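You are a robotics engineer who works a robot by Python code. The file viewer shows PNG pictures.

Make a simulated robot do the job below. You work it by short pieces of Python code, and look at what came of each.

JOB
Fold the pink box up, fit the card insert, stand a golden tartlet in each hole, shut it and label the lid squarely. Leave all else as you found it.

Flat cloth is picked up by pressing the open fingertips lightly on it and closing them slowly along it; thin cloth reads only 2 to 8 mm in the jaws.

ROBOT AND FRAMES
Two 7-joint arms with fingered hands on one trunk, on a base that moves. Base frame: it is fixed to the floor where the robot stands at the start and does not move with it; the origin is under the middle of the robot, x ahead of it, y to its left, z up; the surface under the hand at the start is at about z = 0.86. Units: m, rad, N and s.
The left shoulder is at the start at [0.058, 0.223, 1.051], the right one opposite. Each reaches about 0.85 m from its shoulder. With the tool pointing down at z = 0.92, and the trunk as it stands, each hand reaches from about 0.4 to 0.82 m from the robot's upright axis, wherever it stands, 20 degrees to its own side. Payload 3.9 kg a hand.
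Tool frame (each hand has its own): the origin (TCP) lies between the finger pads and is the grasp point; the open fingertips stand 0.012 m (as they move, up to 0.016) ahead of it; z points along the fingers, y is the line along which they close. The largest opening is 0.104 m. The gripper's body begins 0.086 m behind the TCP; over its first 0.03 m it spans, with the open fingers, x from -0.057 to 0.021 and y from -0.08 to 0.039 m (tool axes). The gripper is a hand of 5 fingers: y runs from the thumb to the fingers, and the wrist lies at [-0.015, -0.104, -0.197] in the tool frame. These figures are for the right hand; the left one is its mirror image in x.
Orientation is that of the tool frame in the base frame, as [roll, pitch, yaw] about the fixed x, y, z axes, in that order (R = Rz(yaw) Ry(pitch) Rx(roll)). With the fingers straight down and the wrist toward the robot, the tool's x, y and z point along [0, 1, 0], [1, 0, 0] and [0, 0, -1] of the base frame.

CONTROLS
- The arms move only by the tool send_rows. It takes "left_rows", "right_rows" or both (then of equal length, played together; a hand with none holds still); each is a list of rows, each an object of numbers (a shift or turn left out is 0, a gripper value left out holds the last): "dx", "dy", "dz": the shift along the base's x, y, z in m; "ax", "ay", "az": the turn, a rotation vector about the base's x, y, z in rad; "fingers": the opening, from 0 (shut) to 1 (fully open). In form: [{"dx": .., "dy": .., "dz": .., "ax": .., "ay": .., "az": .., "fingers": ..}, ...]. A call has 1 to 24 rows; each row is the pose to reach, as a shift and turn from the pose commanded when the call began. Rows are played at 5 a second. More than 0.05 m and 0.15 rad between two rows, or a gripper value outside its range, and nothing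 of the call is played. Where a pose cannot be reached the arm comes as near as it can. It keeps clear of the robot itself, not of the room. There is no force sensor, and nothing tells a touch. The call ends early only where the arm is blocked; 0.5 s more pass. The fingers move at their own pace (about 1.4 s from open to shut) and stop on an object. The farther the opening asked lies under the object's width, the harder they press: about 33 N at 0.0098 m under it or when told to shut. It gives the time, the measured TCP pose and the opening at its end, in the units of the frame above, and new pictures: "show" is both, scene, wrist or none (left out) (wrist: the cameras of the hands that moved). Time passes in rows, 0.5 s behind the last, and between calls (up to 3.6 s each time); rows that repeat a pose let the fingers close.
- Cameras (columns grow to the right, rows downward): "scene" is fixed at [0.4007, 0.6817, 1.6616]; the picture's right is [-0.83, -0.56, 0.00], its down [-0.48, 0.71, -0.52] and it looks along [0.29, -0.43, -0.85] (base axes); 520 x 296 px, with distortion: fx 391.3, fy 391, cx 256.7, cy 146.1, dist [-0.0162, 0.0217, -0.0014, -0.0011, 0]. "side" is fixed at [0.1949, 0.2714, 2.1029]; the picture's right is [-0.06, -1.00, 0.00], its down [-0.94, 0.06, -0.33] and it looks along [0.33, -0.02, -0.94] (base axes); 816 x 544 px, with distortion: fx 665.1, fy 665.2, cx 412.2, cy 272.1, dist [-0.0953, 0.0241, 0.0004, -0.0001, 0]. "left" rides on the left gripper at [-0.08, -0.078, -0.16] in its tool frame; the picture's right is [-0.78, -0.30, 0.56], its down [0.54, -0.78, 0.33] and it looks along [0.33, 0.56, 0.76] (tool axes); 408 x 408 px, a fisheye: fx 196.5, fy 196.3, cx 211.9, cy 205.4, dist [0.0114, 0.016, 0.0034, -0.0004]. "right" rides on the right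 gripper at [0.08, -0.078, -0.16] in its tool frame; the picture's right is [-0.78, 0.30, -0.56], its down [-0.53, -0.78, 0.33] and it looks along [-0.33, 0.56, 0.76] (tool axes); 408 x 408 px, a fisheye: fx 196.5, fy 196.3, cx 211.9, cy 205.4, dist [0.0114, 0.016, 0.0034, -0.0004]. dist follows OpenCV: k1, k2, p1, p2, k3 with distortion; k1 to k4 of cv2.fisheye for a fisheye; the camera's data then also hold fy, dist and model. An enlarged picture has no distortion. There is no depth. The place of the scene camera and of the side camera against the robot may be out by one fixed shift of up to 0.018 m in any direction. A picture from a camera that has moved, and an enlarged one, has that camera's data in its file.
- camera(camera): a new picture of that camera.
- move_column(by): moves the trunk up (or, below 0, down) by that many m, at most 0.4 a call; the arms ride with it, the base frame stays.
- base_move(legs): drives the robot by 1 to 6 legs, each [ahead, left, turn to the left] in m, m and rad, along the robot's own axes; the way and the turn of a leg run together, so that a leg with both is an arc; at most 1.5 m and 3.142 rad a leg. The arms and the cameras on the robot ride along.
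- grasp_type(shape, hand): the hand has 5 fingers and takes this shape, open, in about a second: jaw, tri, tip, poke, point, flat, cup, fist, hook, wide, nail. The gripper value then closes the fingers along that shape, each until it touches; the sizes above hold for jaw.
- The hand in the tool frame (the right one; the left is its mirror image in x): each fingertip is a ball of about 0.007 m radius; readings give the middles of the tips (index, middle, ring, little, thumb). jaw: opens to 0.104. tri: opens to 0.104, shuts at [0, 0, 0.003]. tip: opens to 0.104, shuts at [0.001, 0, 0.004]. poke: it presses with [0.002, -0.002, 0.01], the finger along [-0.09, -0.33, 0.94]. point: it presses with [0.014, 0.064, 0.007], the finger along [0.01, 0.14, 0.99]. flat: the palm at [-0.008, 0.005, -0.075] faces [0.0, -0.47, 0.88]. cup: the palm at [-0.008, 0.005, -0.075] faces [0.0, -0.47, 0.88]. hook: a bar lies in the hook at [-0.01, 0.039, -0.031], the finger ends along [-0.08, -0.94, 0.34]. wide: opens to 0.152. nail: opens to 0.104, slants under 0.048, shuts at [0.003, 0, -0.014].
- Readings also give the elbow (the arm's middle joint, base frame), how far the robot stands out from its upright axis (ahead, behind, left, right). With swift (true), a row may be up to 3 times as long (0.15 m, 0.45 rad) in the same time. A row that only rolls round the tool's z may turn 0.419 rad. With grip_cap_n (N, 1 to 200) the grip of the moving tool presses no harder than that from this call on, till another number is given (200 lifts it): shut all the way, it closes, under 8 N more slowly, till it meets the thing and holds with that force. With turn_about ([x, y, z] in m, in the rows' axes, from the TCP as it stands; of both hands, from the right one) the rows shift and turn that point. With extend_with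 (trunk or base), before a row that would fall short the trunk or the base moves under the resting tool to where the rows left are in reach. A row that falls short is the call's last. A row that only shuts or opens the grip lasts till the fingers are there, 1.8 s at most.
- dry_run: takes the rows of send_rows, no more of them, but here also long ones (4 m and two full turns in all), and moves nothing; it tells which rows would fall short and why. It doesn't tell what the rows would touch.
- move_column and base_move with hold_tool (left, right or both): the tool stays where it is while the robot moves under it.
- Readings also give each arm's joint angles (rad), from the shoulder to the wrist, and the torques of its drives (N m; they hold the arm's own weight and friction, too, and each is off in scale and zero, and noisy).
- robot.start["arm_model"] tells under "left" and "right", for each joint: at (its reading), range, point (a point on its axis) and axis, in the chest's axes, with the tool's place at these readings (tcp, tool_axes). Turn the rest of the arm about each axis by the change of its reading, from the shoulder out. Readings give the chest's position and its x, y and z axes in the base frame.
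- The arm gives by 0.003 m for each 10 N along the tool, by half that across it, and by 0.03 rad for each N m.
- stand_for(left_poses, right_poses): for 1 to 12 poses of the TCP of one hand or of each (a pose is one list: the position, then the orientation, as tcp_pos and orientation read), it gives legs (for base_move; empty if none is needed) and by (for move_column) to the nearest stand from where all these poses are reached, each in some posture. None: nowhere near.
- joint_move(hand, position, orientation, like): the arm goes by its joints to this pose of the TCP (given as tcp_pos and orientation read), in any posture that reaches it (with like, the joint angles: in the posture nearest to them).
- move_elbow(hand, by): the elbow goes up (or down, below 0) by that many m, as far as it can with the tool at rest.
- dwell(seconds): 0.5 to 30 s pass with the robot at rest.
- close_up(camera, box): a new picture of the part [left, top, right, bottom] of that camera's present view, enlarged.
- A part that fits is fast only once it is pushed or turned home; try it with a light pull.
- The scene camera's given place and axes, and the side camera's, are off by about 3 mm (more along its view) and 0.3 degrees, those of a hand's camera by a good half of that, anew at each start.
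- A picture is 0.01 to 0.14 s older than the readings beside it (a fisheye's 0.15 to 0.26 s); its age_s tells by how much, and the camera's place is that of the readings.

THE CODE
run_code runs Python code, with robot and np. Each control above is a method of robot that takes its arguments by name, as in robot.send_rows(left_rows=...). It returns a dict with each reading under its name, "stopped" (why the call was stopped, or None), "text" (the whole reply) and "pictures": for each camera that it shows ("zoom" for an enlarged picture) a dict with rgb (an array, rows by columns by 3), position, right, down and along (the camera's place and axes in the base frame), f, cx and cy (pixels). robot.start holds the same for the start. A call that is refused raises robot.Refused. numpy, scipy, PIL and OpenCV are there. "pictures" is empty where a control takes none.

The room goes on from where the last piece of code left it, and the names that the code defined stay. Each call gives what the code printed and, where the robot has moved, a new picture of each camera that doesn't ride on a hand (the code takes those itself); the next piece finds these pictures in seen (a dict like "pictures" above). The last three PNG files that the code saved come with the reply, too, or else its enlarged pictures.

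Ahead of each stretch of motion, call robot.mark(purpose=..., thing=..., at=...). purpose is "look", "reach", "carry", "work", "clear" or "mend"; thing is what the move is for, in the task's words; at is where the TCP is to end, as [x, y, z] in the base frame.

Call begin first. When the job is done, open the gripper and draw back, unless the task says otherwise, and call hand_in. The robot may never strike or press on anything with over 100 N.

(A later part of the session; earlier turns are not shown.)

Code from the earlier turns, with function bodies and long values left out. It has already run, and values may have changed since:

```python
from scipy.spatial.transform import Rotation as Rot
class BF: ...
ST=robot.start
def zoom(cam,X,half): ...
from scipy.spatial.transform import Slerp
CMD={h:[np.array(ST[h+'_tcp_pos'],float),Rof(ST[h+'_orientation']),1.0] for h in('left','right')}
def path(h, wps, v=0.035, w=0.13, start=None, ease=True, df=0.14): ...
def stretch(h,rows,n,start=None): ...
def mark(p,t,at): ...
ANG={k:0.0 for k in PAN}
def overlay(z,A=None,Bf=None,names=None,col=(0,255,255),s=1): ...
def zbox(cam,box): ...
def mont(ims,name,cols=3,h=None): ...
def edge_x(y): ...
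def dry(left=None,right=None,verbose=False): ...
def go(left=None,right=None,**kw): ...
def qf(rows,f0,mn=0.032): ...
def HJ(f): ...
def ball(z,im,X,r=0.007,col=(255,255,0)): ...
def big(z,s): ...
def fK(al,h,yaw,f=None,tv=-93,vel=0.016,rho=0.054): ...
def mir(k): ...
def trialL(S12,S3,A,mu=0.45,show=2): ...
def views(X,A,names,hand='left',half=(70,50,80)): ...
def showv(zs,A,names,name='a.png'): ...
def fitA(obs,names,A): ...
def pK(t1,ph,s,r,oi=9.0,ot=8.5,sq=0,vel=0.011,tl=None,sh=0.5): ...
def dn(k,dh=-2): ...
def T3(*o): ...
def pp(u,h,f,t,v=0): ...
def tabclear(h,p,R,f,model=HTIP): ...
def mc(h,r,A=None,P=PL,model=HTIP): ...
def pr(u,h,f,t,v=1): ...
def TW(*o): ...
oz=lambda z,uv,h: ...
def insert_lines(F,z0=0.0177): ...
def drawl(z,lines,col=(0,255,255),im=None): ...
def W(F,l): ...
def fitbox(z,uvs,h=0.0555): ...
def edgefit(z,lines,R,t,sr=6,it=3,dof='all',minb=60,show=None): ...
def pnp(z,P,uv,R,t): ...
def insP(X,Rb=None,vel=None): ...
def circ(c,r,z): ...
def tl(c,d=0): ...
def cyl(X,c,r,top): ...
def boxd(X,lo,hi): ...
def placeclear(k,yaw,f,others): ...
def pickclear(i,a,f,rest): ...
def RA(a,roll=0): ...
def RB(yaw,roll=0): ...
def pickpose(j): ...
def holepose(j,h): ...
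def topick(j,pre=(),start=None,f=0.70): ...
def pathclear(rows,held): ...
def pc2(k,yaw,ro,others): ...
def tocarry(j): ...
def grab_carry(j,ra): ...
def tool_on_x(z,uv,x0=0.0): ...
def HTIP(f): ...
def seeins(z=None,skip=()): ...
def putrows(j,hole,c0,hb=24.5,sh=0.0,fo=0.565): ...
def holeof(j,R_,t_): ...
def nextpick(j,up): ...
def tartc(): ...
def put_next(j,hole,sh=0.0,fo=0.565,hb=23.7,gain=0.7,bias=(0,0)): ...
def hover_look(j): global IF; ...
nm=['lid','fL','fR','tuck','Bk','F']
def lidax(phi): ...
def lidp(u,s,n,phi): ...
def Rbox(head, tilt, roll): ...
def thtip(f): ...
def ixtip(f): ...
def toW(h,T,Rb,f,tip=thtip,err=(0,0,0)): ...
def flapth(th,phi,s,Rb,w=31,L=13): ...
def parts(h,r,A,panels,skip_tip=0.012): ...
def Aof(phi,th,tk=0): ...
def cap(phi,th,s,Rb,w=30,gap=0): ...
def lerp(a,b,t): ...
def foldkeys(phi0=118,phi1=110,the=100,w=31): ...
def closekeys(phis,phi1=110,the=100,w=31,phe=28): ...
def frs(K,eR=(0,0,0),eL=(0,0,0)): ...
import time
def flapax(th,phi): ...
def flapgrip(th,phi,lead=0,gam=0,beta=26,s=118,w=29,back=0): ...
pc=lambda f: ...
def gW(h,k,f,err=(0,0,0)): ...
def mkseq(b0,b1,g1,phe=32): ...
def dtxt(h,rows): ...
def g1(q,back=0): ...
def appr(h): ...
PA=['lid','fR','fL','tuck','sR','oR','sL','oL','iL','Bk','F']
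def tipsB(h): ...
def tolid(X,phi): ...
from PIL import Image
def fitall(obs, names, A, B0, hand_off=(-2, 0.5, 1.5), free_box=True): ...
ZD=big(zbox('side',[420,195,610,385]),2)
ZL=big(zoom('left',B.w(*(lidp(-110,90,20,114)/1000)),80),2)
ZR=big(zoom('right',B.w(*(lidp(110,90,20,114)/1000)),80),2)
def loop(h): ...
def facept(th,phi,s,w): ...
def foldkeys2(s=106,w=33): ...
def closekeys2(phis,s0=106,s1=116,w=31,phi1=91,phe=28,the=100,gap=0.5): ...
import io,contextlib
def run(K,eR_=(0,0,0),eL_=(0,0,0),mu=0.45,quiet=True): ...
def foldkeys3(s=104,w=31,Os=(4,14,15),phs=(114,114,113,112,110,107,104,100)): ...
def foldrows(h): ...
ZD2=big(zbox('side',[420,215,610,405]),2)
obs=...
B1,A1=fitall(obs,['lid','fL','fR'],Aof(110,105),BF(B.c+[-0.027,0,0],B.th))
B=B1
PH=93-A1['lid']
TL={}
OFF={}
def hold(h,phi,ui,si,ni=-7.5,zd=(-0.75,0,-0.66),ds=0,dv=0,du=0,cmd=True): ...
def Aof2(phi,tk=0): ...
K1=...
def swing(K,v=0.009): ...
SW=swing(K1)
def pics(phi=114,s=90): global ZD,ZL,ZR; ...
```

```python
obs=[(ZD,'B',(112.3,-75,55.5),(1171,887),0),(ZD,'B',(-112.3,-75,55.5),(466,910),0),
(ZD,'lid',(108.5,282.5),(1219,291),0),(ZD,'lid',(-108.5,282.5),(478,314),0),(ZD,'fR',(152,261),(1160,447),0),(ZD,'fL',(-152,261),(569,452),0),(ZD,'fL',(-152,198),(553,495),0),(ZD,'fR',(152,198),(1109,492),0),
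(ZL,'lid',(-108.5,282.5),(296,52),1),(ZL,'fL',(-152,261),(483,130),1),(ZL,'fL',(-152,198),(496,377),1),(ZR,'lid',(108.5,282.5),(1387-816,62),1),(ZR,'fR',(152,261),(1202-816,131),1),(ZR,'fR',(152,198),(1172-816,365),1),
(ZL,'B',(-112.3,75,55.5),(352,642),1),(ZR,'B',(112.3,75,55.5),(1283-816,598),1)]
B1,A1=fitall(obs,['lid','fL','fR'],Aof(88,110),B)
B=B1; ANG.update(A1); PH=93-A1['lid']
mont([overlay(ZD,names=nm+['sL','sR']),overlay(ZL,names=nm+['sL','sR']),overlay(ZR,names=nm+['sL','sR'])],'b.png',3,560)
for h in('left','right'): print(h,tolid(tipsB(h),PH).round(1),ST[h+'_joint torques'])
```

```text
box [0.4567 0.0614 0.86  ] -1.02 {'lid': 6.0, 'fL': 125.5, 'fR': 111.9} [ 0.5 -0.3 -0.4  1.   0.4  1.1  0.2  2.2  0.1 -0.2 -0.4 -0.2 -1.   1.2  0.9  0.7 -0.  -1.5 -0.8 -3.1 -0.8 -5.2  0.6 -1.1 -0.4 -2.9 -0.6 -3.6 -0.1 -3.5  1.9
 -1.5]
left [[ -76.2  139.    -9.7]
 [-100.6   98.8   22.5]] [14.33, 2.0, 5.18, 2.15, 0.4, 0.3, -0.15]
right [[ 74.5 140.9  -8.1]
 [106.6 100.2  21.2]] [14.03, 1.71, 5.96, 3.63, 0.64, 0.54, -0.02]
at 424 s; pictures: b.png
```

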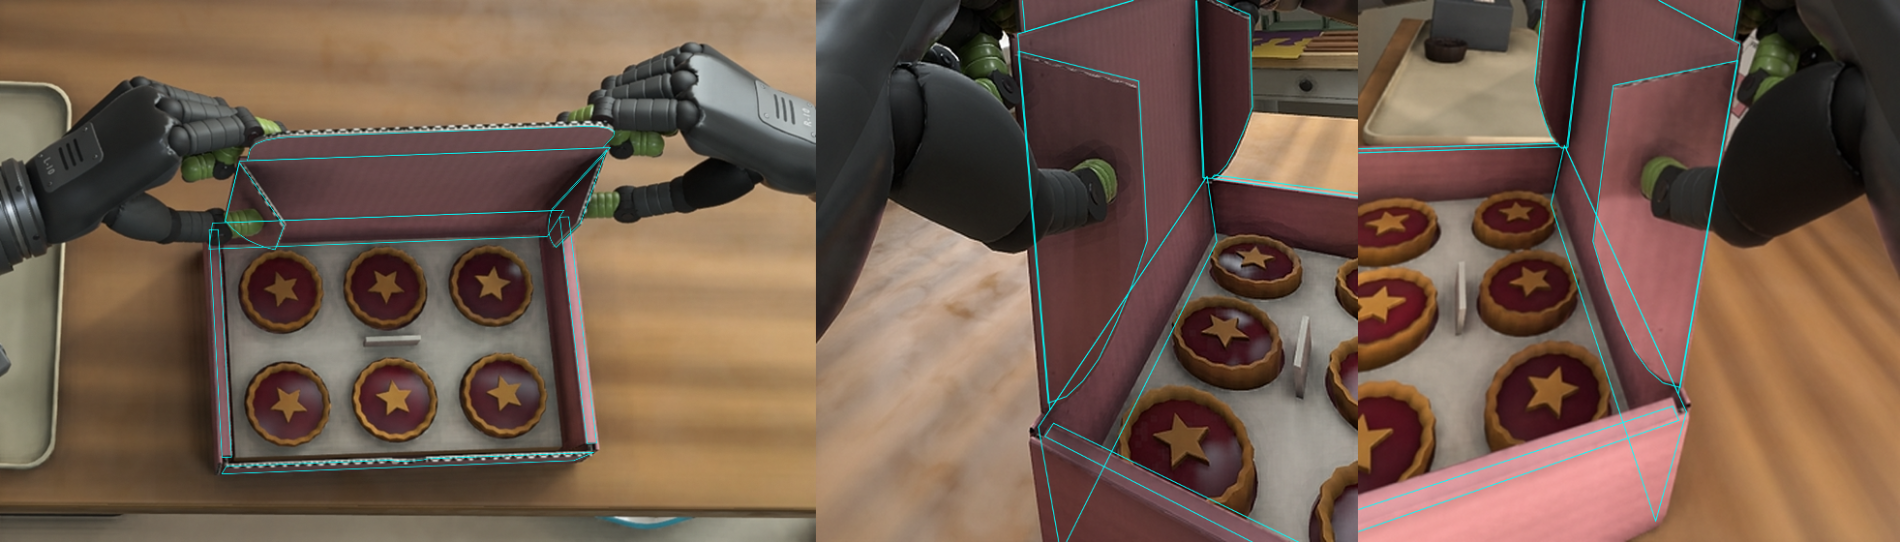

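```python
for h,sg in(('left',-1),('right',1)):
    t=tolid(tipsB(h),PH)[1]; TL[h]=np.array([sg*t[0],t[1],t[2]])
    p,R,f=CMD[h]; OFF[h]=B.l(p+R@thtip(f)/1000)*1000-tipsB(h)[1]
print(TL,OFF)
DU={'left':5.0,'right':2.5}
K2=[(79,78,137,-8,(-0.75,-0.08,-0.57),0,1,0.1),(70,79,130,-8,(-0.75,-0.05,-0.6),0,2.5,0.3),(58,80,115,-8,(-0.75,0,-0.66),0,5,0.6),(44,81,100,-8,(-0.7,0,-0.7),0,9,0.9),(35,82,92,-8,(-0.7,0,-0.7),0,11,1),(28,82,86,-8,(-0.7,0,-0.7),0,12,1)]
R_={h:path(h,[hold(h,*k[:7],du=k[7]*DU[h])+(0.011,) for k in K2],w=0.11) for h in('left','right')}; n=max(len(r) for r in R_.values())
SW={h:qf(stretch(h,R_[h],n),CMD[h][2]) for h in R_}; print(n,[[round(r[2],2) for r in SW[h]] for h in SW])
mark('work','lid of the pink box',SW['left'][-1][0])
go(SW['left'],SW['right'])
pics(28,80)
for h in('left','right'): print(h,tolid(tipsB(h)-[0,12,0],28).round(1),ST[h+'_fingertips'][0],ST[h+'_fingertips'][4])
```

```text
{'left': array([100.5917,  98.764 ,  22.5295]), 'right': array([106.6177, 100.1631,  21.1995])} {'left': array([ 0.186 ,  1.2339, -2.3179]), 'right': array([-3.5717,  3.0063,  0.1   ])}
11 [[0.42, 0.38, 0.38, 0.32, 0.29, 0.29, 0.25, 0.25, 0.25, 0.25, 0.25], [0.42, 0.42, 0.36, 0.36, 0.27, 0.27, 0.27, 0.27, 0.27, 0.27, 0.27]]
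left tcp [0.4662 0.158  0.9511] err mm [-1.   1.6  0.5] rot [ 0.2 -0.2  0.1] w 0.0237 elbow [0.2242, 0.587, 0.9931] q [1.435, 0.955, -1.223, 1.929, 2.005, -0.506, -0.106]
right tcp [ 0.463  -0.0342  0.9531] err mm [-2.4 -2.  -0.9] rot [-0.1 -0.1 -0. ] w 0.0269 elbow [0.1793, -0.3946, 0.9804] q [1.234, 1.087, -0.908, 1.85, 2.147, -0.82, -0.283]
t 426.9 chest [-0.0108, 0.1084, 1.0548]
left [[ -83.8   85.7   -3. ]
 [-106.    96.9   23.5]] [-0.0004, 0.017, 0.0043] [0.0002, -0.0193, 0.0031]
right [[ 81.9  87.   -5.1]
 [107.2  97.7  21.8]] [0.001, 0.0177, 0.0028] [-0.0012, -0.0207, 0.0033]
at 427 s; pictures: scene, side, a.png, b.png
```

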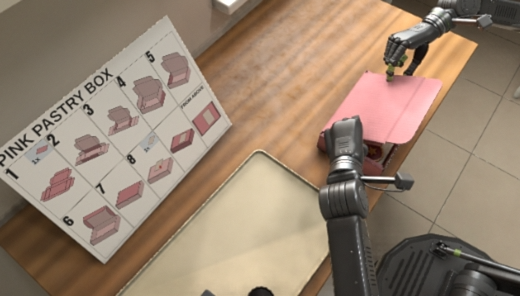

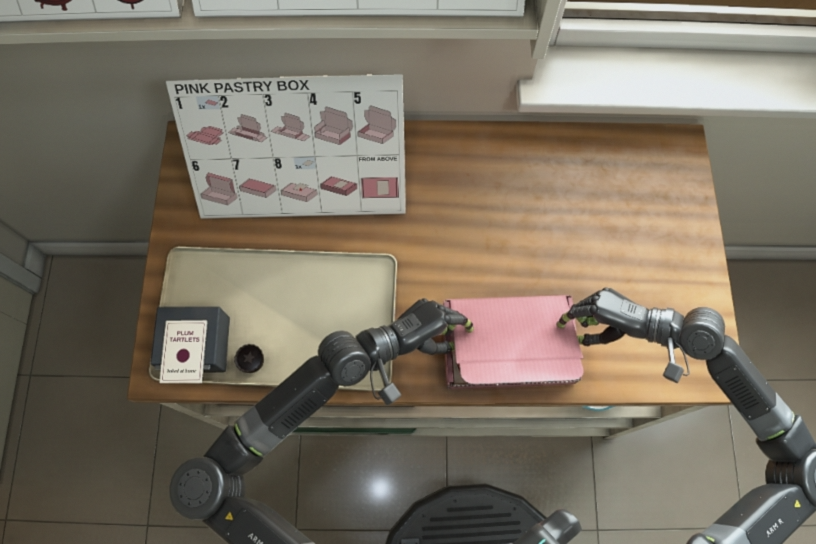

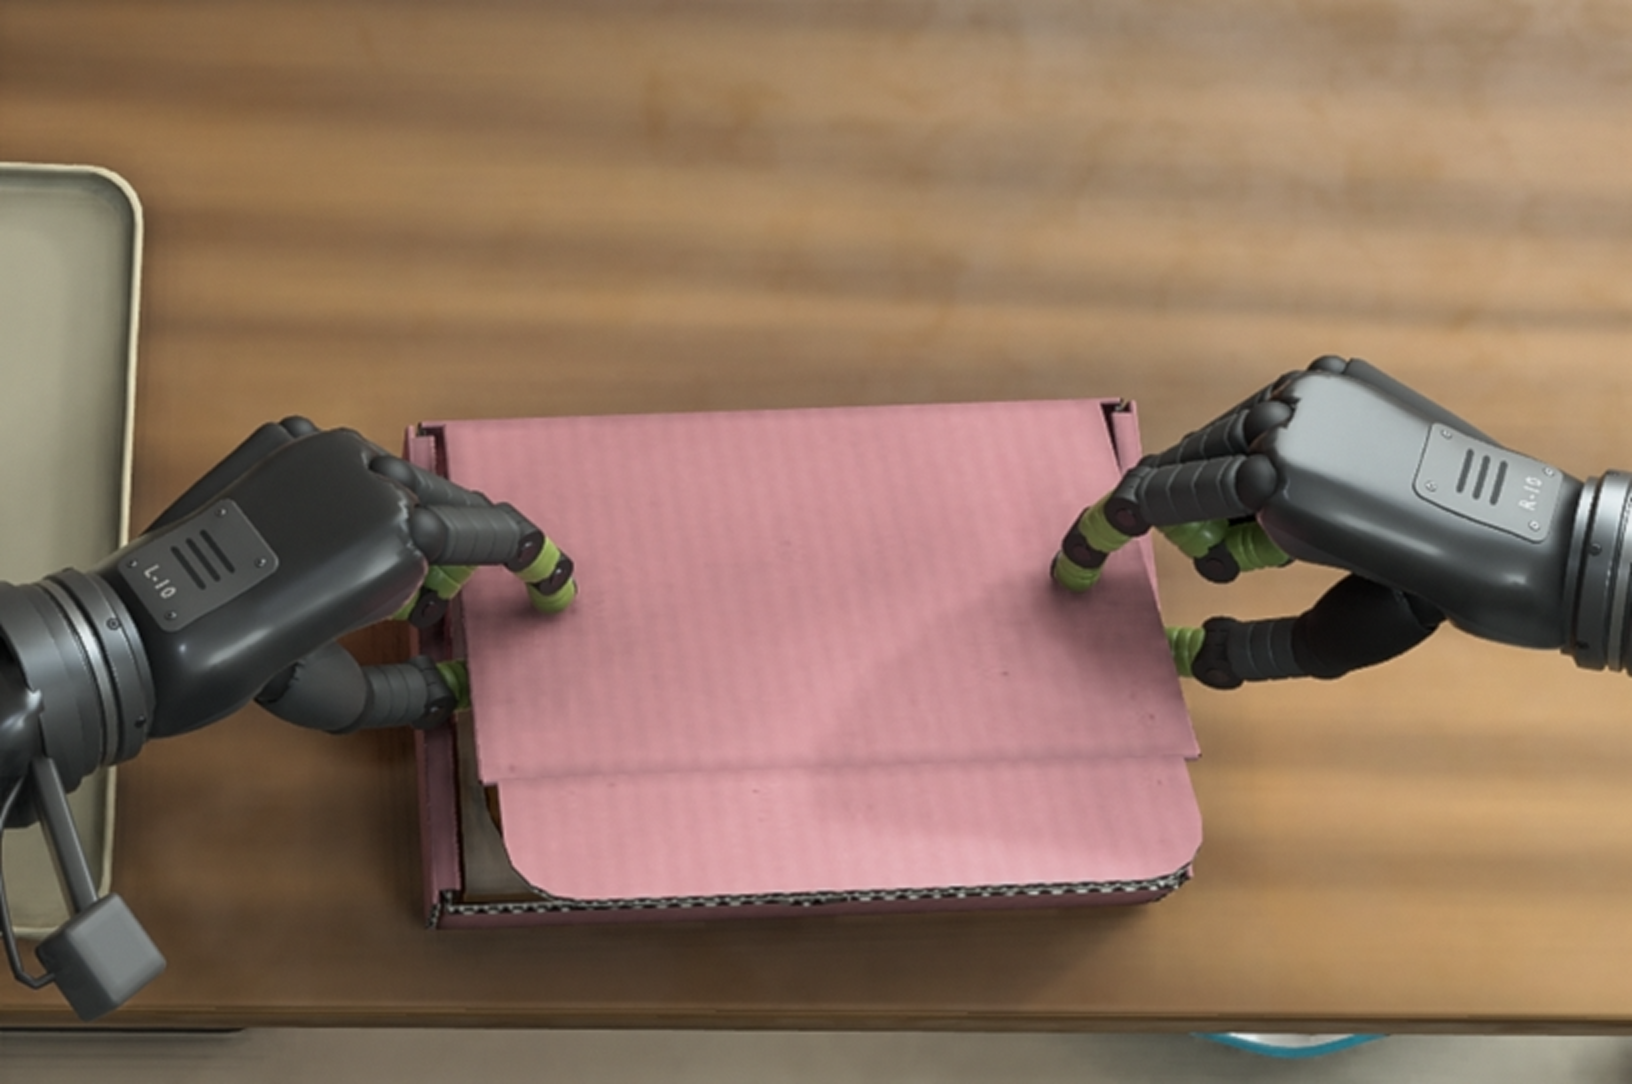

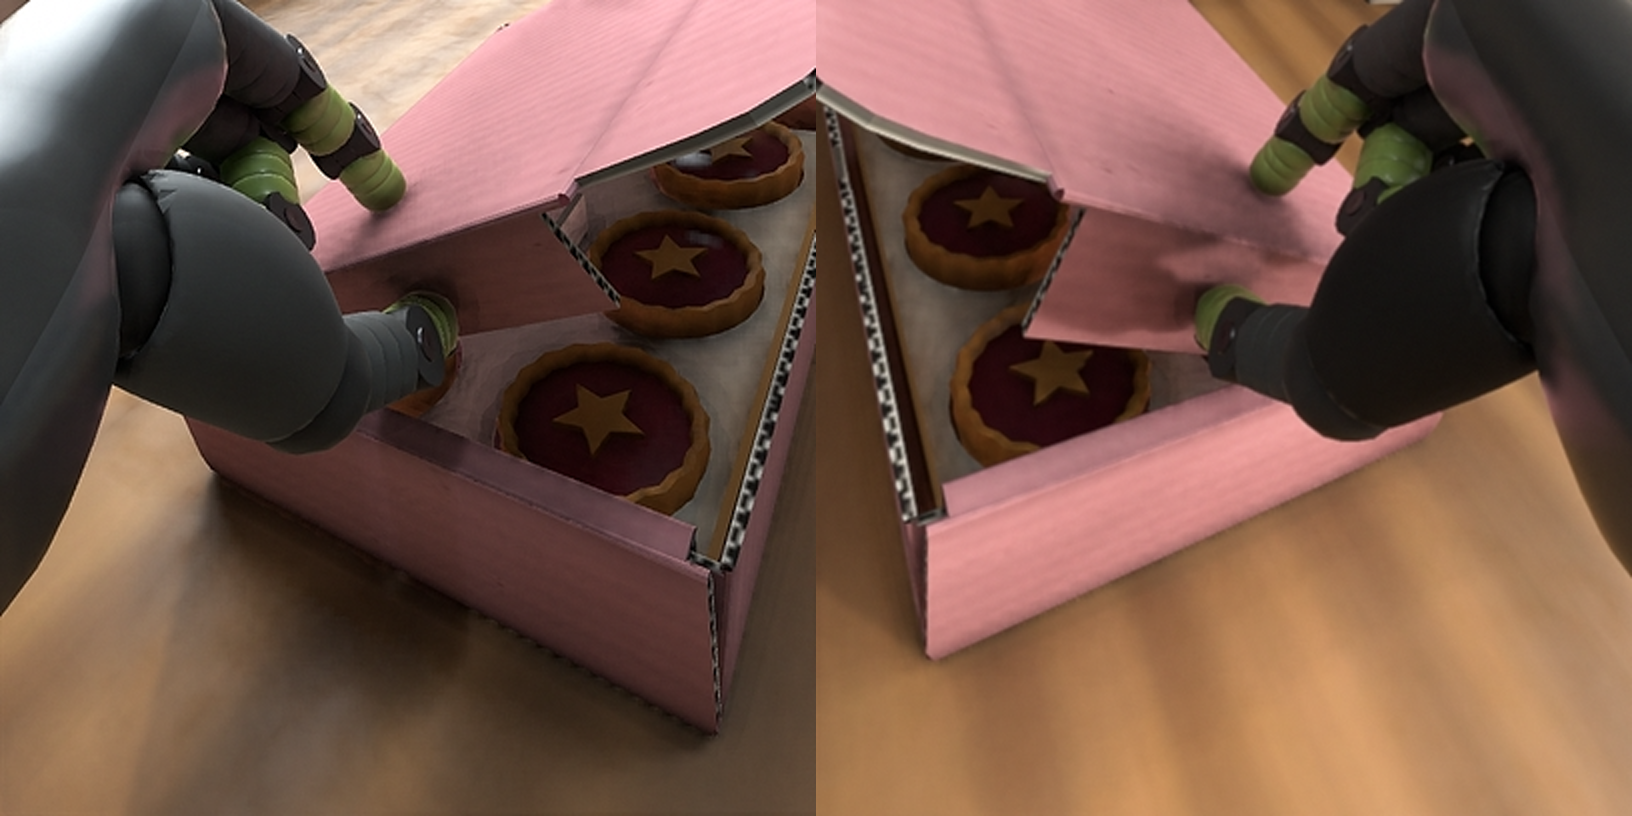

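```python
obs=[(ZD,'B',(-112.3,75,55.5),(436,436),0),(ZD,'B',(112.3,75,55.5),(1113,413),0),(ZD,'B',(-112.3,-75,55.5),(459,890),0),
(ZD,'lid',(108.5,282.5),(1199,755),0),(ZD,'lid',(-108.5,282.5),(481,783),0),
(ZL,'lid',(-108.5,282.5),(568,196),1),(ZL,'fL',(-152,261),(617,305),1),(ZR,'lid',(108.5,282.5),(1060-816,195),1),(ZR,'fR',(152,261),(1026-816,333),1),
(ZL,'B',(-112.3,-75,55.5),(693,525),1),(ZR,'B',(112.3,-75,55.5),(943-816,484),1)]
B1,A1=fitall(obs,['lid','fL','fR'],Aof(28,110),BF(B.c+[0.008,0,0],B.th),hand_off=(-2,1.5,1))
B=B1; ANG.update(A1); PH=93-A1['lid']
mont([overlay(ZD,names=nm+['sL','sR']),overlay(ZL,names=nm+['sL','sR','oL']),overlay(ZR,names=nm+['sL','sR','oR'])],'b.png',3,560)
for h in('left','right'): print(h,tolid(tipsB(h),PH).round(1),ST[h+'_joint torques'])
```

```text
box [0.4637 0.0621 0.86  ] -1.01 {'lid': 65.5, 'fL': 119.2, 'fR': 103.3} [-0.6  0.6 -0.3 -0.   0.6  0.4  0.2  0.8  0.5  0.5 -1.7  0.3 -0.9 -0.   0.3  0.   0.2 -0.  -0.1 -1.1 -0.6 -0.3]
left [[ -82.9   81.2   -6.1]
 [-105.1   92.6   20.2]] [10.62, 2.48, 5.48, 0.37, 0.17, 0.41, -0.17]
right [[ 82.8  82.4  -8.3]
 [108.1  93.4  18.5]] [11.52, 2.75, 6.75, 2.76, 0.54, 1.23, 0.2]
at 427 s; pictures: b.png
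```

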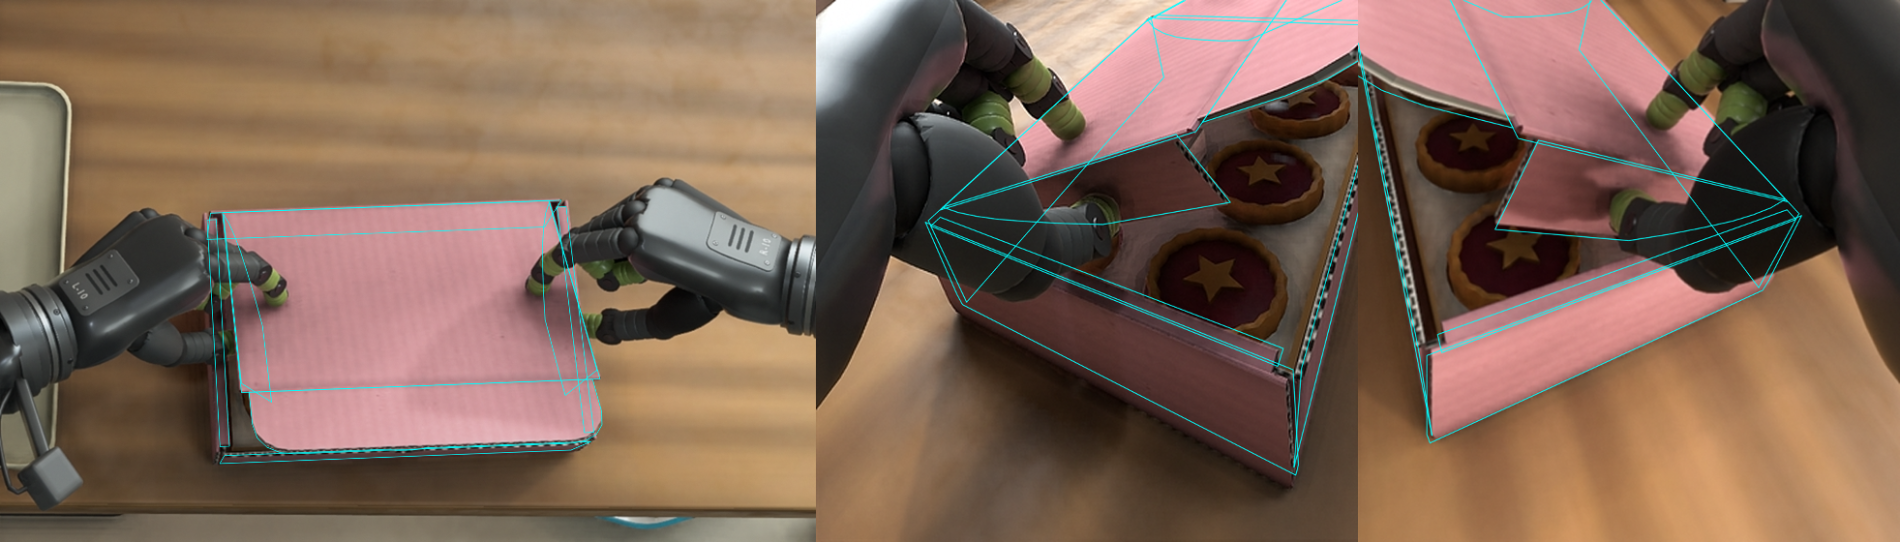

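```python
def tuckax(tt,phi):
    es,en=lidax(phi); T=np.radians(tt); return np.cos(T)*es+np.sin(T)*en,np.sin(T)*es-np.cos(T)*en
def tuckface(tt,phi,w,u=0,gap=8.15): d,m=tuckax(tt,phi); return lidp(u,152,0,phi)+w*d+gap*m
def tuckedge(tt,phi,al,u=0):
    # ball on the edge; al: angle of the ball's centre from the tuck's plane (90 = face)
    d,m=tuckax(tt,phi); a=np.radians(al); return lidp(u,152,0,phi)+47*d+8.15*(np.cos(a)*d+np.sin(a)*m)
def runT(K,e=(0,0,0),mu=0.45,rl=40,rf=(63,56),A0=None,quiet=True):
    A0=A0 or {**ANG,'fL':87.5,'fR':87.5}; buf=io.StringIO()
    fr=[[(HTIP(k[2]),'right',*toW('right',*k[:3],err=e)[:2])] for k in K]
    with contextlib.redirect_stdout(buf): o,rs=fsim2(fr,['lid','tuck','fR','fL'],A0,['lid','tuck','F'],pairs=[('fR','iR'),('fL','iL'),('sR','fR'),('sL','fL'),('tuck','F')],mu=mu,rest0={**A0,'lid':rl,'fL':rf[0],'fR':rf[1],'tuck':A0['tuck']})
    if not quiet: print(buf.getvalue())
    return ' | '.join('%.0f %.0f'%(93-a['lid'],a['tuck']) for a in o)
ph=28
RT=lambda t: Rbox(10,t,0)
KA=[(tuckface(0,ph,42,gap=14),RT(5),0.45)]+[(tuckface(tt,ph,w),RT(5+tt/10),0.45) for tt,w in[(0,42),(15,41),(30,39),(45,37),(60,35),(75,32),(88,30),(100,28)]]
KB=[(tuckedge(0,ph,55)+[0,-3,6],RT(5),0.45)]+[(tuckedge(tt,ph,al),RT(5+tt/10),0.45) for tt,al in[(0,50),(15,55),(30,65),(45,80)]]+[(tuckface(tt,ph,w),RT(5+tt/10),0.45) for tt,w in[(60,45),(75,40),(88,34),(100,28)]]
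runT(KA,quiet=False); runT(KB,quiet=False)
```

```text
0 lid 66 tuck 0 fR 87 fL 87 | fR-iR 2.4 fL-iL 1.9 sR-fR 0.6 sL-fL 0.4 | net [0. 0. 0.] Mu 0.00 low 150
1 lid 65 tuck 0 fR 87 fL 87 | fR-iR 2.6 fL-iL 2.1 sR-fR 0.3 sL-fL 0.2 | net [0. 0. 0.] Mu 0.00 low 145
2 lid 65 tuck 13 fR 87 fL 87 | r:thumb-tuck 1.7 fR-iR 2.8 fL-iL 2.2 sR-fR 0.4 sL-fL 0.2 | net [ 0.  -1.2 -1.4] Mu 0.29 low 136
3 lid 66 tuck 26 fR 87 fL 87 | r:thumb-tuck 2.6 fR-iR 2.3 fL-iL 1.8 sR-fR 0.8 sL-fL 0.6 | net [-0.   0.9 -2.7] Mu 0.14 low 125
4 lid 68 tuck 32 fR 87 fL 87 | r:thumb-tuck 3.5 fR-iR 2.9 fL-iL 2.3 sR-fR 0.3 sL-fL 0.2 | net [ 0.   1.9 -3.3] Mu 0.08 low 115
5 lid 71 tuck 31 fR 87 fL 87 | r:thumb-tuck 3.8 fR-iR 3.0 fL-iL 2.4 sR-fR 0.2 sL-fL 0.1 | net [-0.   2.3 -3.4] Mu 0.06 low 107
6 lid 75 tuck 26 fR 87 fL 87 | r:thumb-tuck 3.7 fR-iR 3.1 fL-iL 2.4 | net [ 0.   2.2 -3.4] Mu 0.06 low 101
7 lid 77 tuck 22 fR 87 fL 87 | r:thumb-tuck 3.7 fR-iR 3.1 fL-iL 2.4 | net [-0.   2.  -3.5] Mu 0.08 low 96
8 lid 78 tuck 18 fR 87 fL 87 | r:thumb-tuck 3.7 fR-iR 3.1 fL-iL 2.4 | net [ 0.   1.9 -3.6] Mu 0.08 low 94

0 lid 66 tuck 0 fR 87 fL 87 | fR-iR 2.4 fL-iL 1.9 sR-fR 0.6 sL-fL 0.4 | net [0. 0. 0.] Mu 0.00 low 155
1 lid 65 tuck 0 fR 87 fL 87 | fR-iR 2.7 fL-iL 2.2 sR-fR 0.3 sL-fL 0.1 | net [0. 0. 0.] Mu 0.00 low 148
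2 lid 65 tuck 14 fR 87 fL 87 | r:thumb-tuck 1.3 fR-iR 2.8 fL-iL 2.3 sR-fR 0.3 sL-fL 0.1 | net [-0.  -0.1 -1.5] Mu 0.16 low 136
3 lid 66 tuck 28 fR 87 fL 87 | r:thumb-tuck 2.1 fR-iR 2.4 fL-iL 1.9 sR-fR 0.8 sL-fL 0.6 | net [ 0.  -0.  -2.2] Mu 0.23 low 124
4 lid 66 tuck 42 fR 87 fL 87 | r:thumb-tuck 3.1 fR-iR 2.4 fL-iL 1.9 sR-fR 0.7 sL-fL 0.5 | net [-0.   1.9 -2.7] Mu 0.06 low 112
5 lid 67 tuck 53 fR 87 fL 87 | r:index-lid 0.4 r:thumb-tuck 4.2 fR-iR 3.0 fL-iL 2.4 sR-fR 0.2 | net [ 0.   3.6 -3.4] Mu -0.07 low 101
6 lid 67 tuck 69 fR 87 fL 87 | r:index-lid 1.4 r:thumb-tuck 6.3 fR-iR 3.1 fL-iL 2.4 | net [ 0.   6.3 -4.4] Mu -0.31 low 95
7 lid 67 tuck 83 fR 87 fL 87 | r:thumb-tuck 9.0 fR-iR 2.8 fL-iL 2.3 sR-fR 0.2 | net [ 0.   9.3 -2.3] Mu -0.72 low 93
8 lid 65 tuck 97 fR 87 fL 87 | r:thumb-tuck 10.8 fR-iR 2.9 fL-iL 2.3 sR-fR 0.1 | net [ 0.  10.5 -2.9] Mu -0.83 low 94
at 427 s; pictures: none, as the robot has not moved
```

```python
def keysB(ph,al0=42,t0=-12,t1=30,f=0.3,hd=10,ro=0,u=0):
    K=[]; RT=lambda t: Rbox(hd,t,ro); d,m=tuckax(0,ph); a=np.radians(al0)
    K.append((tuckedge(0,ph,al0,u)+9*(np.cos(a)*d+np.sin(a)*m),RT(t0),f))
    for tt in(0,15,30,45,60,72):
        t=t0+(t1-t0)*min(tt/65,1); K.append((tuckedge(tt,ph,min(al0+tt-(t-t0),90),u),RT(t),f))
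    for tt,w in[(82,43),(91,37),(100,30)]: K.append((tuckface(tt,ph,w,u),RT(t1),f))
    return K
t0_=time.time()
for ph in (28,36):
    A0={**ANG,'lid':93-ph,'fL':87.5,'fR':87.5}; K=keysB(ph); d,m=tuckax(0,ph); a=np.radians(42); pn=-np.sin(a)*d+np.cos(a)*m
    print('phi',ph,[ {a:v[0] for a,v in parts('right',toW('right',*k[:3]),{**A0,'tuck':tt},['lid','tuck','F']).items() if v[0]<8 and a!='thumb_tip'} for k,tt in zip(K,[0,0,15,30,45,60,72,82,91,100])])
    for e in(-3,-1.5,0,1.5,3): print(e,runT(K,e*pn,A0=A0))
print(time.time()-t0_)
```

```text
phi 28 [{}, {'thumb': 6.5}, {'index_tip': 6.3, 'thumb': 6.5}, {'index_tip': 2.7, 'thumb': 6.5}, {'index_tip': -0.9, 'thumb': 6.5}, {'index': 4.3, 'index_tip': -4.6, 'thumb': 6.5}, {'index': -2.8, 'index_tip': -6.9, 'thumb': 6.5}, {'index': -2.1, 'index_tip': -6.5, 'thumb': 6.4}, {'index': 2.2, 'index_tip': -6.6, 'thumb': 6.5}, {'index_tip': -0.5, 'thumb': 6.4}]
-3 28 0 | 28 0 | 28 1 | 27 5 | 25 5 | 23 4 | 22 1 | 22 1 | 22 -0 | 25 -1
-1.5 28 0 | 28 0 | 28 14 | 28 28 | 28 42 | 25 53 | 22 57 | 22 67 | 22 79 | 25 93
0 28 0 | 28 1 | 28 15 | 28 29 | 27 43 | 25 52 | 23 59 | 23 70 | 23 82 | 25 96
1.5 28 0 | 28 1 | 28 15 | 28 29 | 27 42 | 25 52 | 23 60 | 23 72 | 24 86 | 26 99
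3 28 0 | 28 0 | 28 15 | 27 28 | 27 41 | 25 53 | 23 62 | 23 75 | 25 89 | 27 102
phi 36 [{}, {'thumb': 6.5}, {'thumb': 6.4}, {'thumb': 6.4}, {'index_tip': 5.4, 'thumb': 6.4}, {'index_tip': 1.7, 'thumb': 6.4}, {'index': 4.1, 'index_tip': -4.7, 'thumb': 6.4}, {'index': 0.3, 'index_tip': -6.9, 'thumb': 6.1}, {'index': 4.2, 'index_tip': -3.7, 'thumb': 6.4}, {'index_tip': 2.5, 'thumb': 6.5}]
-3 36 0 | 36 0 | 36 1 | 37 4 | 35 5 | 33 5 | 31 3 | 31 1 | 32 1 | 32 1
-1.5 36 0 | 36 0 | 36 14 | 36 28 | 36 43 | 35 57 | 35 69 | 37 82 | 39 91 | 42 99
0 36 0 | 36 1 | 36 15 | 36 29 | 35 42 | 34 56 | 34 68 | 32 73 | 33 85 | 35 97
1.5 36 0 | 36 1 | 36 15 | 36 29 | 34 41 | 34 55 | 33 65 | 32 76 | 33 88 | 36 100
3 36 0 | 36 0 | 36 15 | 35 28 | 34 39 | 31 46 | 31 60 | 31 72 | 32 88 | 34 102
33.74963688850403
at 427 s; pictures: none, as the robot has not moved
```

```python
EH={'right':np.array([-3.0,3.0,2.0]),'left':np.array([-1.5,3.0,0.])}
FT=0.55; UT=0
def Lstop(u,v,h,f=0.35,hd=85,ro=-8):
    # pinch centre; mirrored heading
    Rb=Rbox(hd,0,ro); return toW('left',np.array([-u,v,h],float),Rb,f,tip=pc,err=EH['left'])
print((B.M.T@Lstop(0,0,0)[1]).round(2).T)
pr_,Rr,fr_=CMD['right']; pl,Rl,fl=CMD['left']
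Rg=toW('right',np.zeros(3),Rbox(10,-12,0),FT)[1]; Rm=Slerp([0,1],Rot.from_matrix([Rr,Rg])); mm=lambda *a: B.M@np.array(a,float)/1000
def thW(T,Rw,f): return toW('right',np.array(T,float),B.M.T@Rw,f,err=EH['right'])
guard=tuckface(0,38,44,UT,gap=10)
WR=[(pr_+mm(13,0,0),Rr,fr_,0.006),(pr_+mm(30,-2,18),Rr,fr_,0.018),thW((140,-35,150),Rm(0.25).as_matrix(),0.4)+(0.035,),thW((85,-62,195),Rm(0.65).as_matrix(),FT)+(0.035,),thW(guard,Rg,FT)+(0.025,)]
RW=qf(path('right',WR),fr_)
Rs=Lstop(0,0,0)[1]; Rml=Slerp([0,1],Rot.from_matrix([Rl,Rs]))
L1=path('left',[(pl+mm(-17,0,0),Rl,fl,0.007)]); print(len(L1),len(RW))
hold_n=len(RW)-6-len(L1); L1=L1+[L1[-1]]*max(0,hold_n)
WL=[(pl+mm(-24,3,8),Rl,fl,0.005),(pl+mm(-42,20,26),Rl,fl,0.016),(B.w(-0.125,0.085,0.115),Rml(0.35).as_matrix(),0.35,0.035),(B.w(-0.06,0.118,0.085),Rml(0.85).as_matrix(),0.35,0.03),Lstop(-8,108,50)+(0.022,),Lstop(-8,92,40)+(0.008,)]
LW=qf(L1+path('left',WL,start=L1[-1]),fl); print(len(LW))
for phi in(27.5,36):
    A={**ANG,'lid':93-phi,'fL':87.5,'fR':87.5}
    for h,rows in(('left',LW),('right',RW)): print(phi,h,[ '%.0f%s-%s'%min((v[0],a[0],v[1]) for a,v in parts(h,r,A,PA).items()) for r in rows])
print(dry(LW,RW,True))
for ph in (28,36):
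    A0={**ANG,'lid':93-ph,'fL':87.5,'fR':87.5}; K=keysB(ph,al0=48,f=FT); d,m=tuckax(0,ph); a=np.radians(48); pn=-np.sin(a)*d+np.cos(a)*m
    print('phi',ph,[ {a:v[0] for a,v in parts('right',toW('right',*k[:3]),{**A0,'tuck':tt},['lid','tuck','F']).items() if v[0]<6 and a!='thumb_tip'} for k,tt in zip(K,[0,0,15,30,45,60,72,82,91,100])])
    for e in(-2,0,2): print(e,runT(K,e*pn,A0=A0))
```

```text
[[-0.09  0.99  0.14]
 [ 1.    0.09  0.  ]
 [-0.01  0.14 -0.99]]
4 14
25
27.5 left ['-8t-fL', '-5t-fL', '1t-fL', '2i-lid', '2i-lid', '2i-lid', '2i-lid', '2i-lid', '2i-lid', '6i-lid', '12i-lid', '26t-fL', '33t-lid', '38t-fL', '44t-lid', '43t-oL', '38t-oL', '36t-Bk', '35t-lid', '30t-Bk', '24t-Bk', '18t-lid', '12t-Bk', '4t-lid', '-0t-Bk']
27.5 right ['-7t-fR', '-4t-fR', '4t-fR', '16i-lid', '22t-lid', '32t-fR', '40t-lid', '46t-tuck', '50t-tuck', '54t-tuck', '54t-tuck', '52t-tuck', '45t-tuck', '40t-tuck']
36 left ['-8t-fL', '-5i-lid', '-5i-lid', '-5i-lid', '-5i-lid', '-5i-lid', '-5i-lid', '-5i-lid', '-6i-lid', '-6i-lid', '0i-lid', '16i-fL', '28i-fL', '34t-lid', '40t-lid', '42t-fL', '38t-oL', '36t-Bk', '35t-lid', '30t-Bk', '24t-Bk', '18t-lid', '12t-Bk', '4t-lid', '-0t-Bk']
36 right ['-8t-fR', '-7i-lid', '-7i-lid', '3i-lid', '17i-lid', '22t-fR', '24t-lid', '23t-tuck', '23t-tuck', '26t-tuck', '25t-tuck', '22t-tuck', '16t-tuck', '12t-tuck']
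every row is in reach
left fingertips at the last pose, as now bent (base frame): [[0.558, 0.051, 0.9], [0.558, 0.074, 0.955], [0.573, 0.077, 0.965], [0.583, 0.08, 0.972], [0.556, 0.09, 0.901]]
right fingertips at the last pose, as now bent (base frame): [[0.45, 0.074, 1.03], [0.44, 0.065, 1.089], [0.441, 0.048, 1.097], [0.443, 0.036, 1.103], [0.411, 0.067, 1.04]]
True
phi 28 [{}, {'thumb': 5.6}, {'thumb': 5.6}, {'thumb': 5.6}, {'thumb': 5.5}, {'thumb': 5.5}, {'thumb': 5.5}, {'thumb': 5.5}, {'thumb': 5.3}, {'thumb': 5.0}]
-2 28 0 | 28 0 | 28 14 | 28 28 | 28 42 | 27 57 | 27 69 | 29 81 | 30 90 | 32 98
0 28 0 | 28 1 | 28 15 | 28 29 | 27 42 | 26 56 | 26 68 | 26 78 | 27 89 | 29 98
2 28 0 | 28 1 | 28 15 | 27 28 | 27 41 | 26 54 | 25 67 | 26 79 | 27 91 | 29 101
phi 36 [{}, {'thumb': 5.6}, {'thumb': 5.6}, {'thumb': 5.6}, {'thumb': 5.6}, {'thumb': 5.6}, {'thumb': 5.6}, {'thumb': 5.6}, {'thumb': 5.5}, {'thumb': 5.3}]
-2 36 0 | 36 0 | 36 14 | 36 28 | 36 42 | 35 57 | 35 69 | 35 78 | 37 88 | 39 97
0 36 0 | 36 1 | 36 15 | 36 29 | 35 42 | 34 54 | 34 67 | 34 77 | 35 89 | 37 98
2 36 0 | 36 1 | 36 15 | 35 28 | 34 39 | 32 48 | 31 59 | 31 72 | 32 87 | 34 100
at 427 s; pictures: scene, side
```

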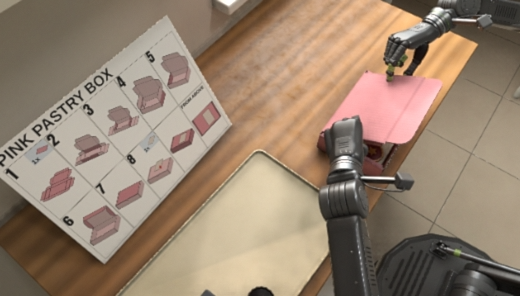

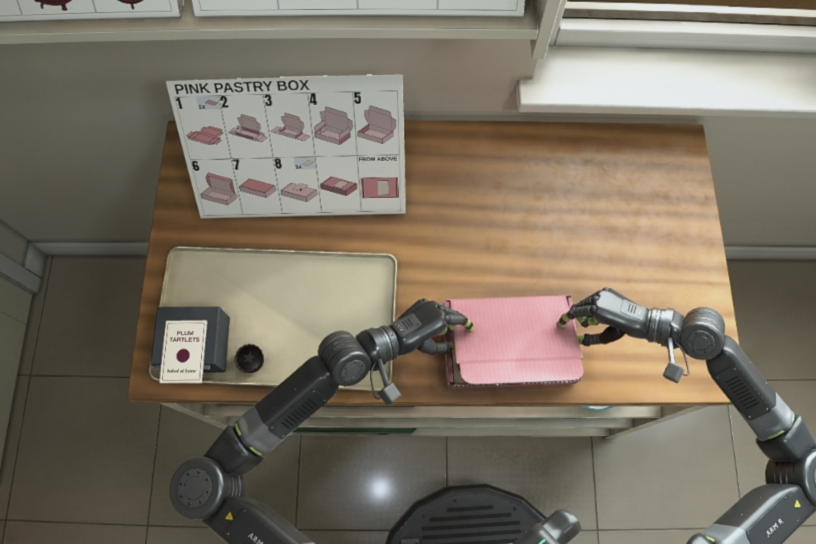

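```python
def Lstop(u,v,h,f=0.35,hd=88,ro=8):
    Rb=Rbox(hd,0,ro); return toW('left',np.array([-u,v,h],float),Rb,f,tip=pc,err=EH['left'])
R1=[(pr_+mm(d,0,0),Rr,fr_) for d in(3,7,11)]; L1=[(pl+mm(-d,0,0),Rl,fl) for d in(5,11,17)]
RW=qf(R1+path('right',WR[1:],start=R1[-1]),fr_)
Rs=Lstop(0,0,0)[1]; Rml=Slerp([0,1],Rot.from_matrix([Rl,Rs]))
WL=[(pl+mm(-24,3,8),Rl,fl,0.004),(pl+mm(-42,20,26),Rl,fl,0.016),(B.w(-0.125,0.085,0.115),Rml(0.35).as_matrix(),0.35,0.035),(B.w(-0.06,0.118,0.085),Rml(0.85).as_matrix(),0.35,0.03),Lstop(-8,106,48)+(0.022,),Lstop(-8,91.5,41)+(0.008,)]
L1=L1+[L1[-1]]*max(0,len(RW)-7-3); LW=qf(L1+path('left',WL,start=L1[-1]),fl); print(len(LW),len(RW))
print(parts('left',LW[-1],ANG,PA))
mark('reach','tuck flap and back wall of the pink box',RW[-1][0])
go(LW,RW)
def picsT():
    global ZD,ZL,ZR,ZS
    ZD=big(zbox('side',[420,225,610,415]),1.4); ZL=big(zoom('left',B.w(-0.01,0.07,0.05),70),2); ZR=big(zoom('right',B.w(0.0,-0.075,0.13),90),2); ZS=big(zbox('scene',[305,55,455,195]),2)
    Image.fromarray(ZD['rgb']).save('a.png'); Image.fromarray(np.hstack([ZL['rgb'],ZR['rgb']])).save('b.png'); Image.fromarray(ZS['rgb']).save('c.png')
picsT()
for h in('left','right'): print(h,tipsB(h).round(1))
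```

```text
25 15
{'palm': (61.2, 'lid'), 'wrist': (98.5, 'lid'), 'cam': (102.3, 'lid'), 'index': (7.5, 'lid'), 'index_tip': (8.0, 'Bk'), 'curl': (27.2, 'Bk'), 'thumb': (5.0, 'lid'), 'thumb_tip': (5.6, 'Bk')}
left tcp [0.5564 0.0699 0.9027] err mm [-2.3  0.2 -1.3] rot [ 0.1  0.1 -0.1] w 0.0344 elbow [0.3541, 0.3593, 1.0516] q [1.735, 0.127, -1.339, 0.853, 1.972, -1.391, -0.799]
right tcp [0.4313 0.073  1.0385] err mm [-2.6  1.2 -1. ] rot [0.  0.2 0.1] w 0.0589 elbow [0.315, -0.2321, 1.1544] q [2.079, 0.429, -1.316, 1.761, 1.543, -1.737, 1.175]
t 435.1 chest [-0.0087, 0.1097, 1.0549]
left [[ 14.9  92.4  39.6]
 [-34.9  91.2  39.5]]
right [[-16.5   0.5 167.6]
 [ -4.  -69.  183.2]]
at 435 s; pictures: scene, side, a.png, b.png, c.png
```

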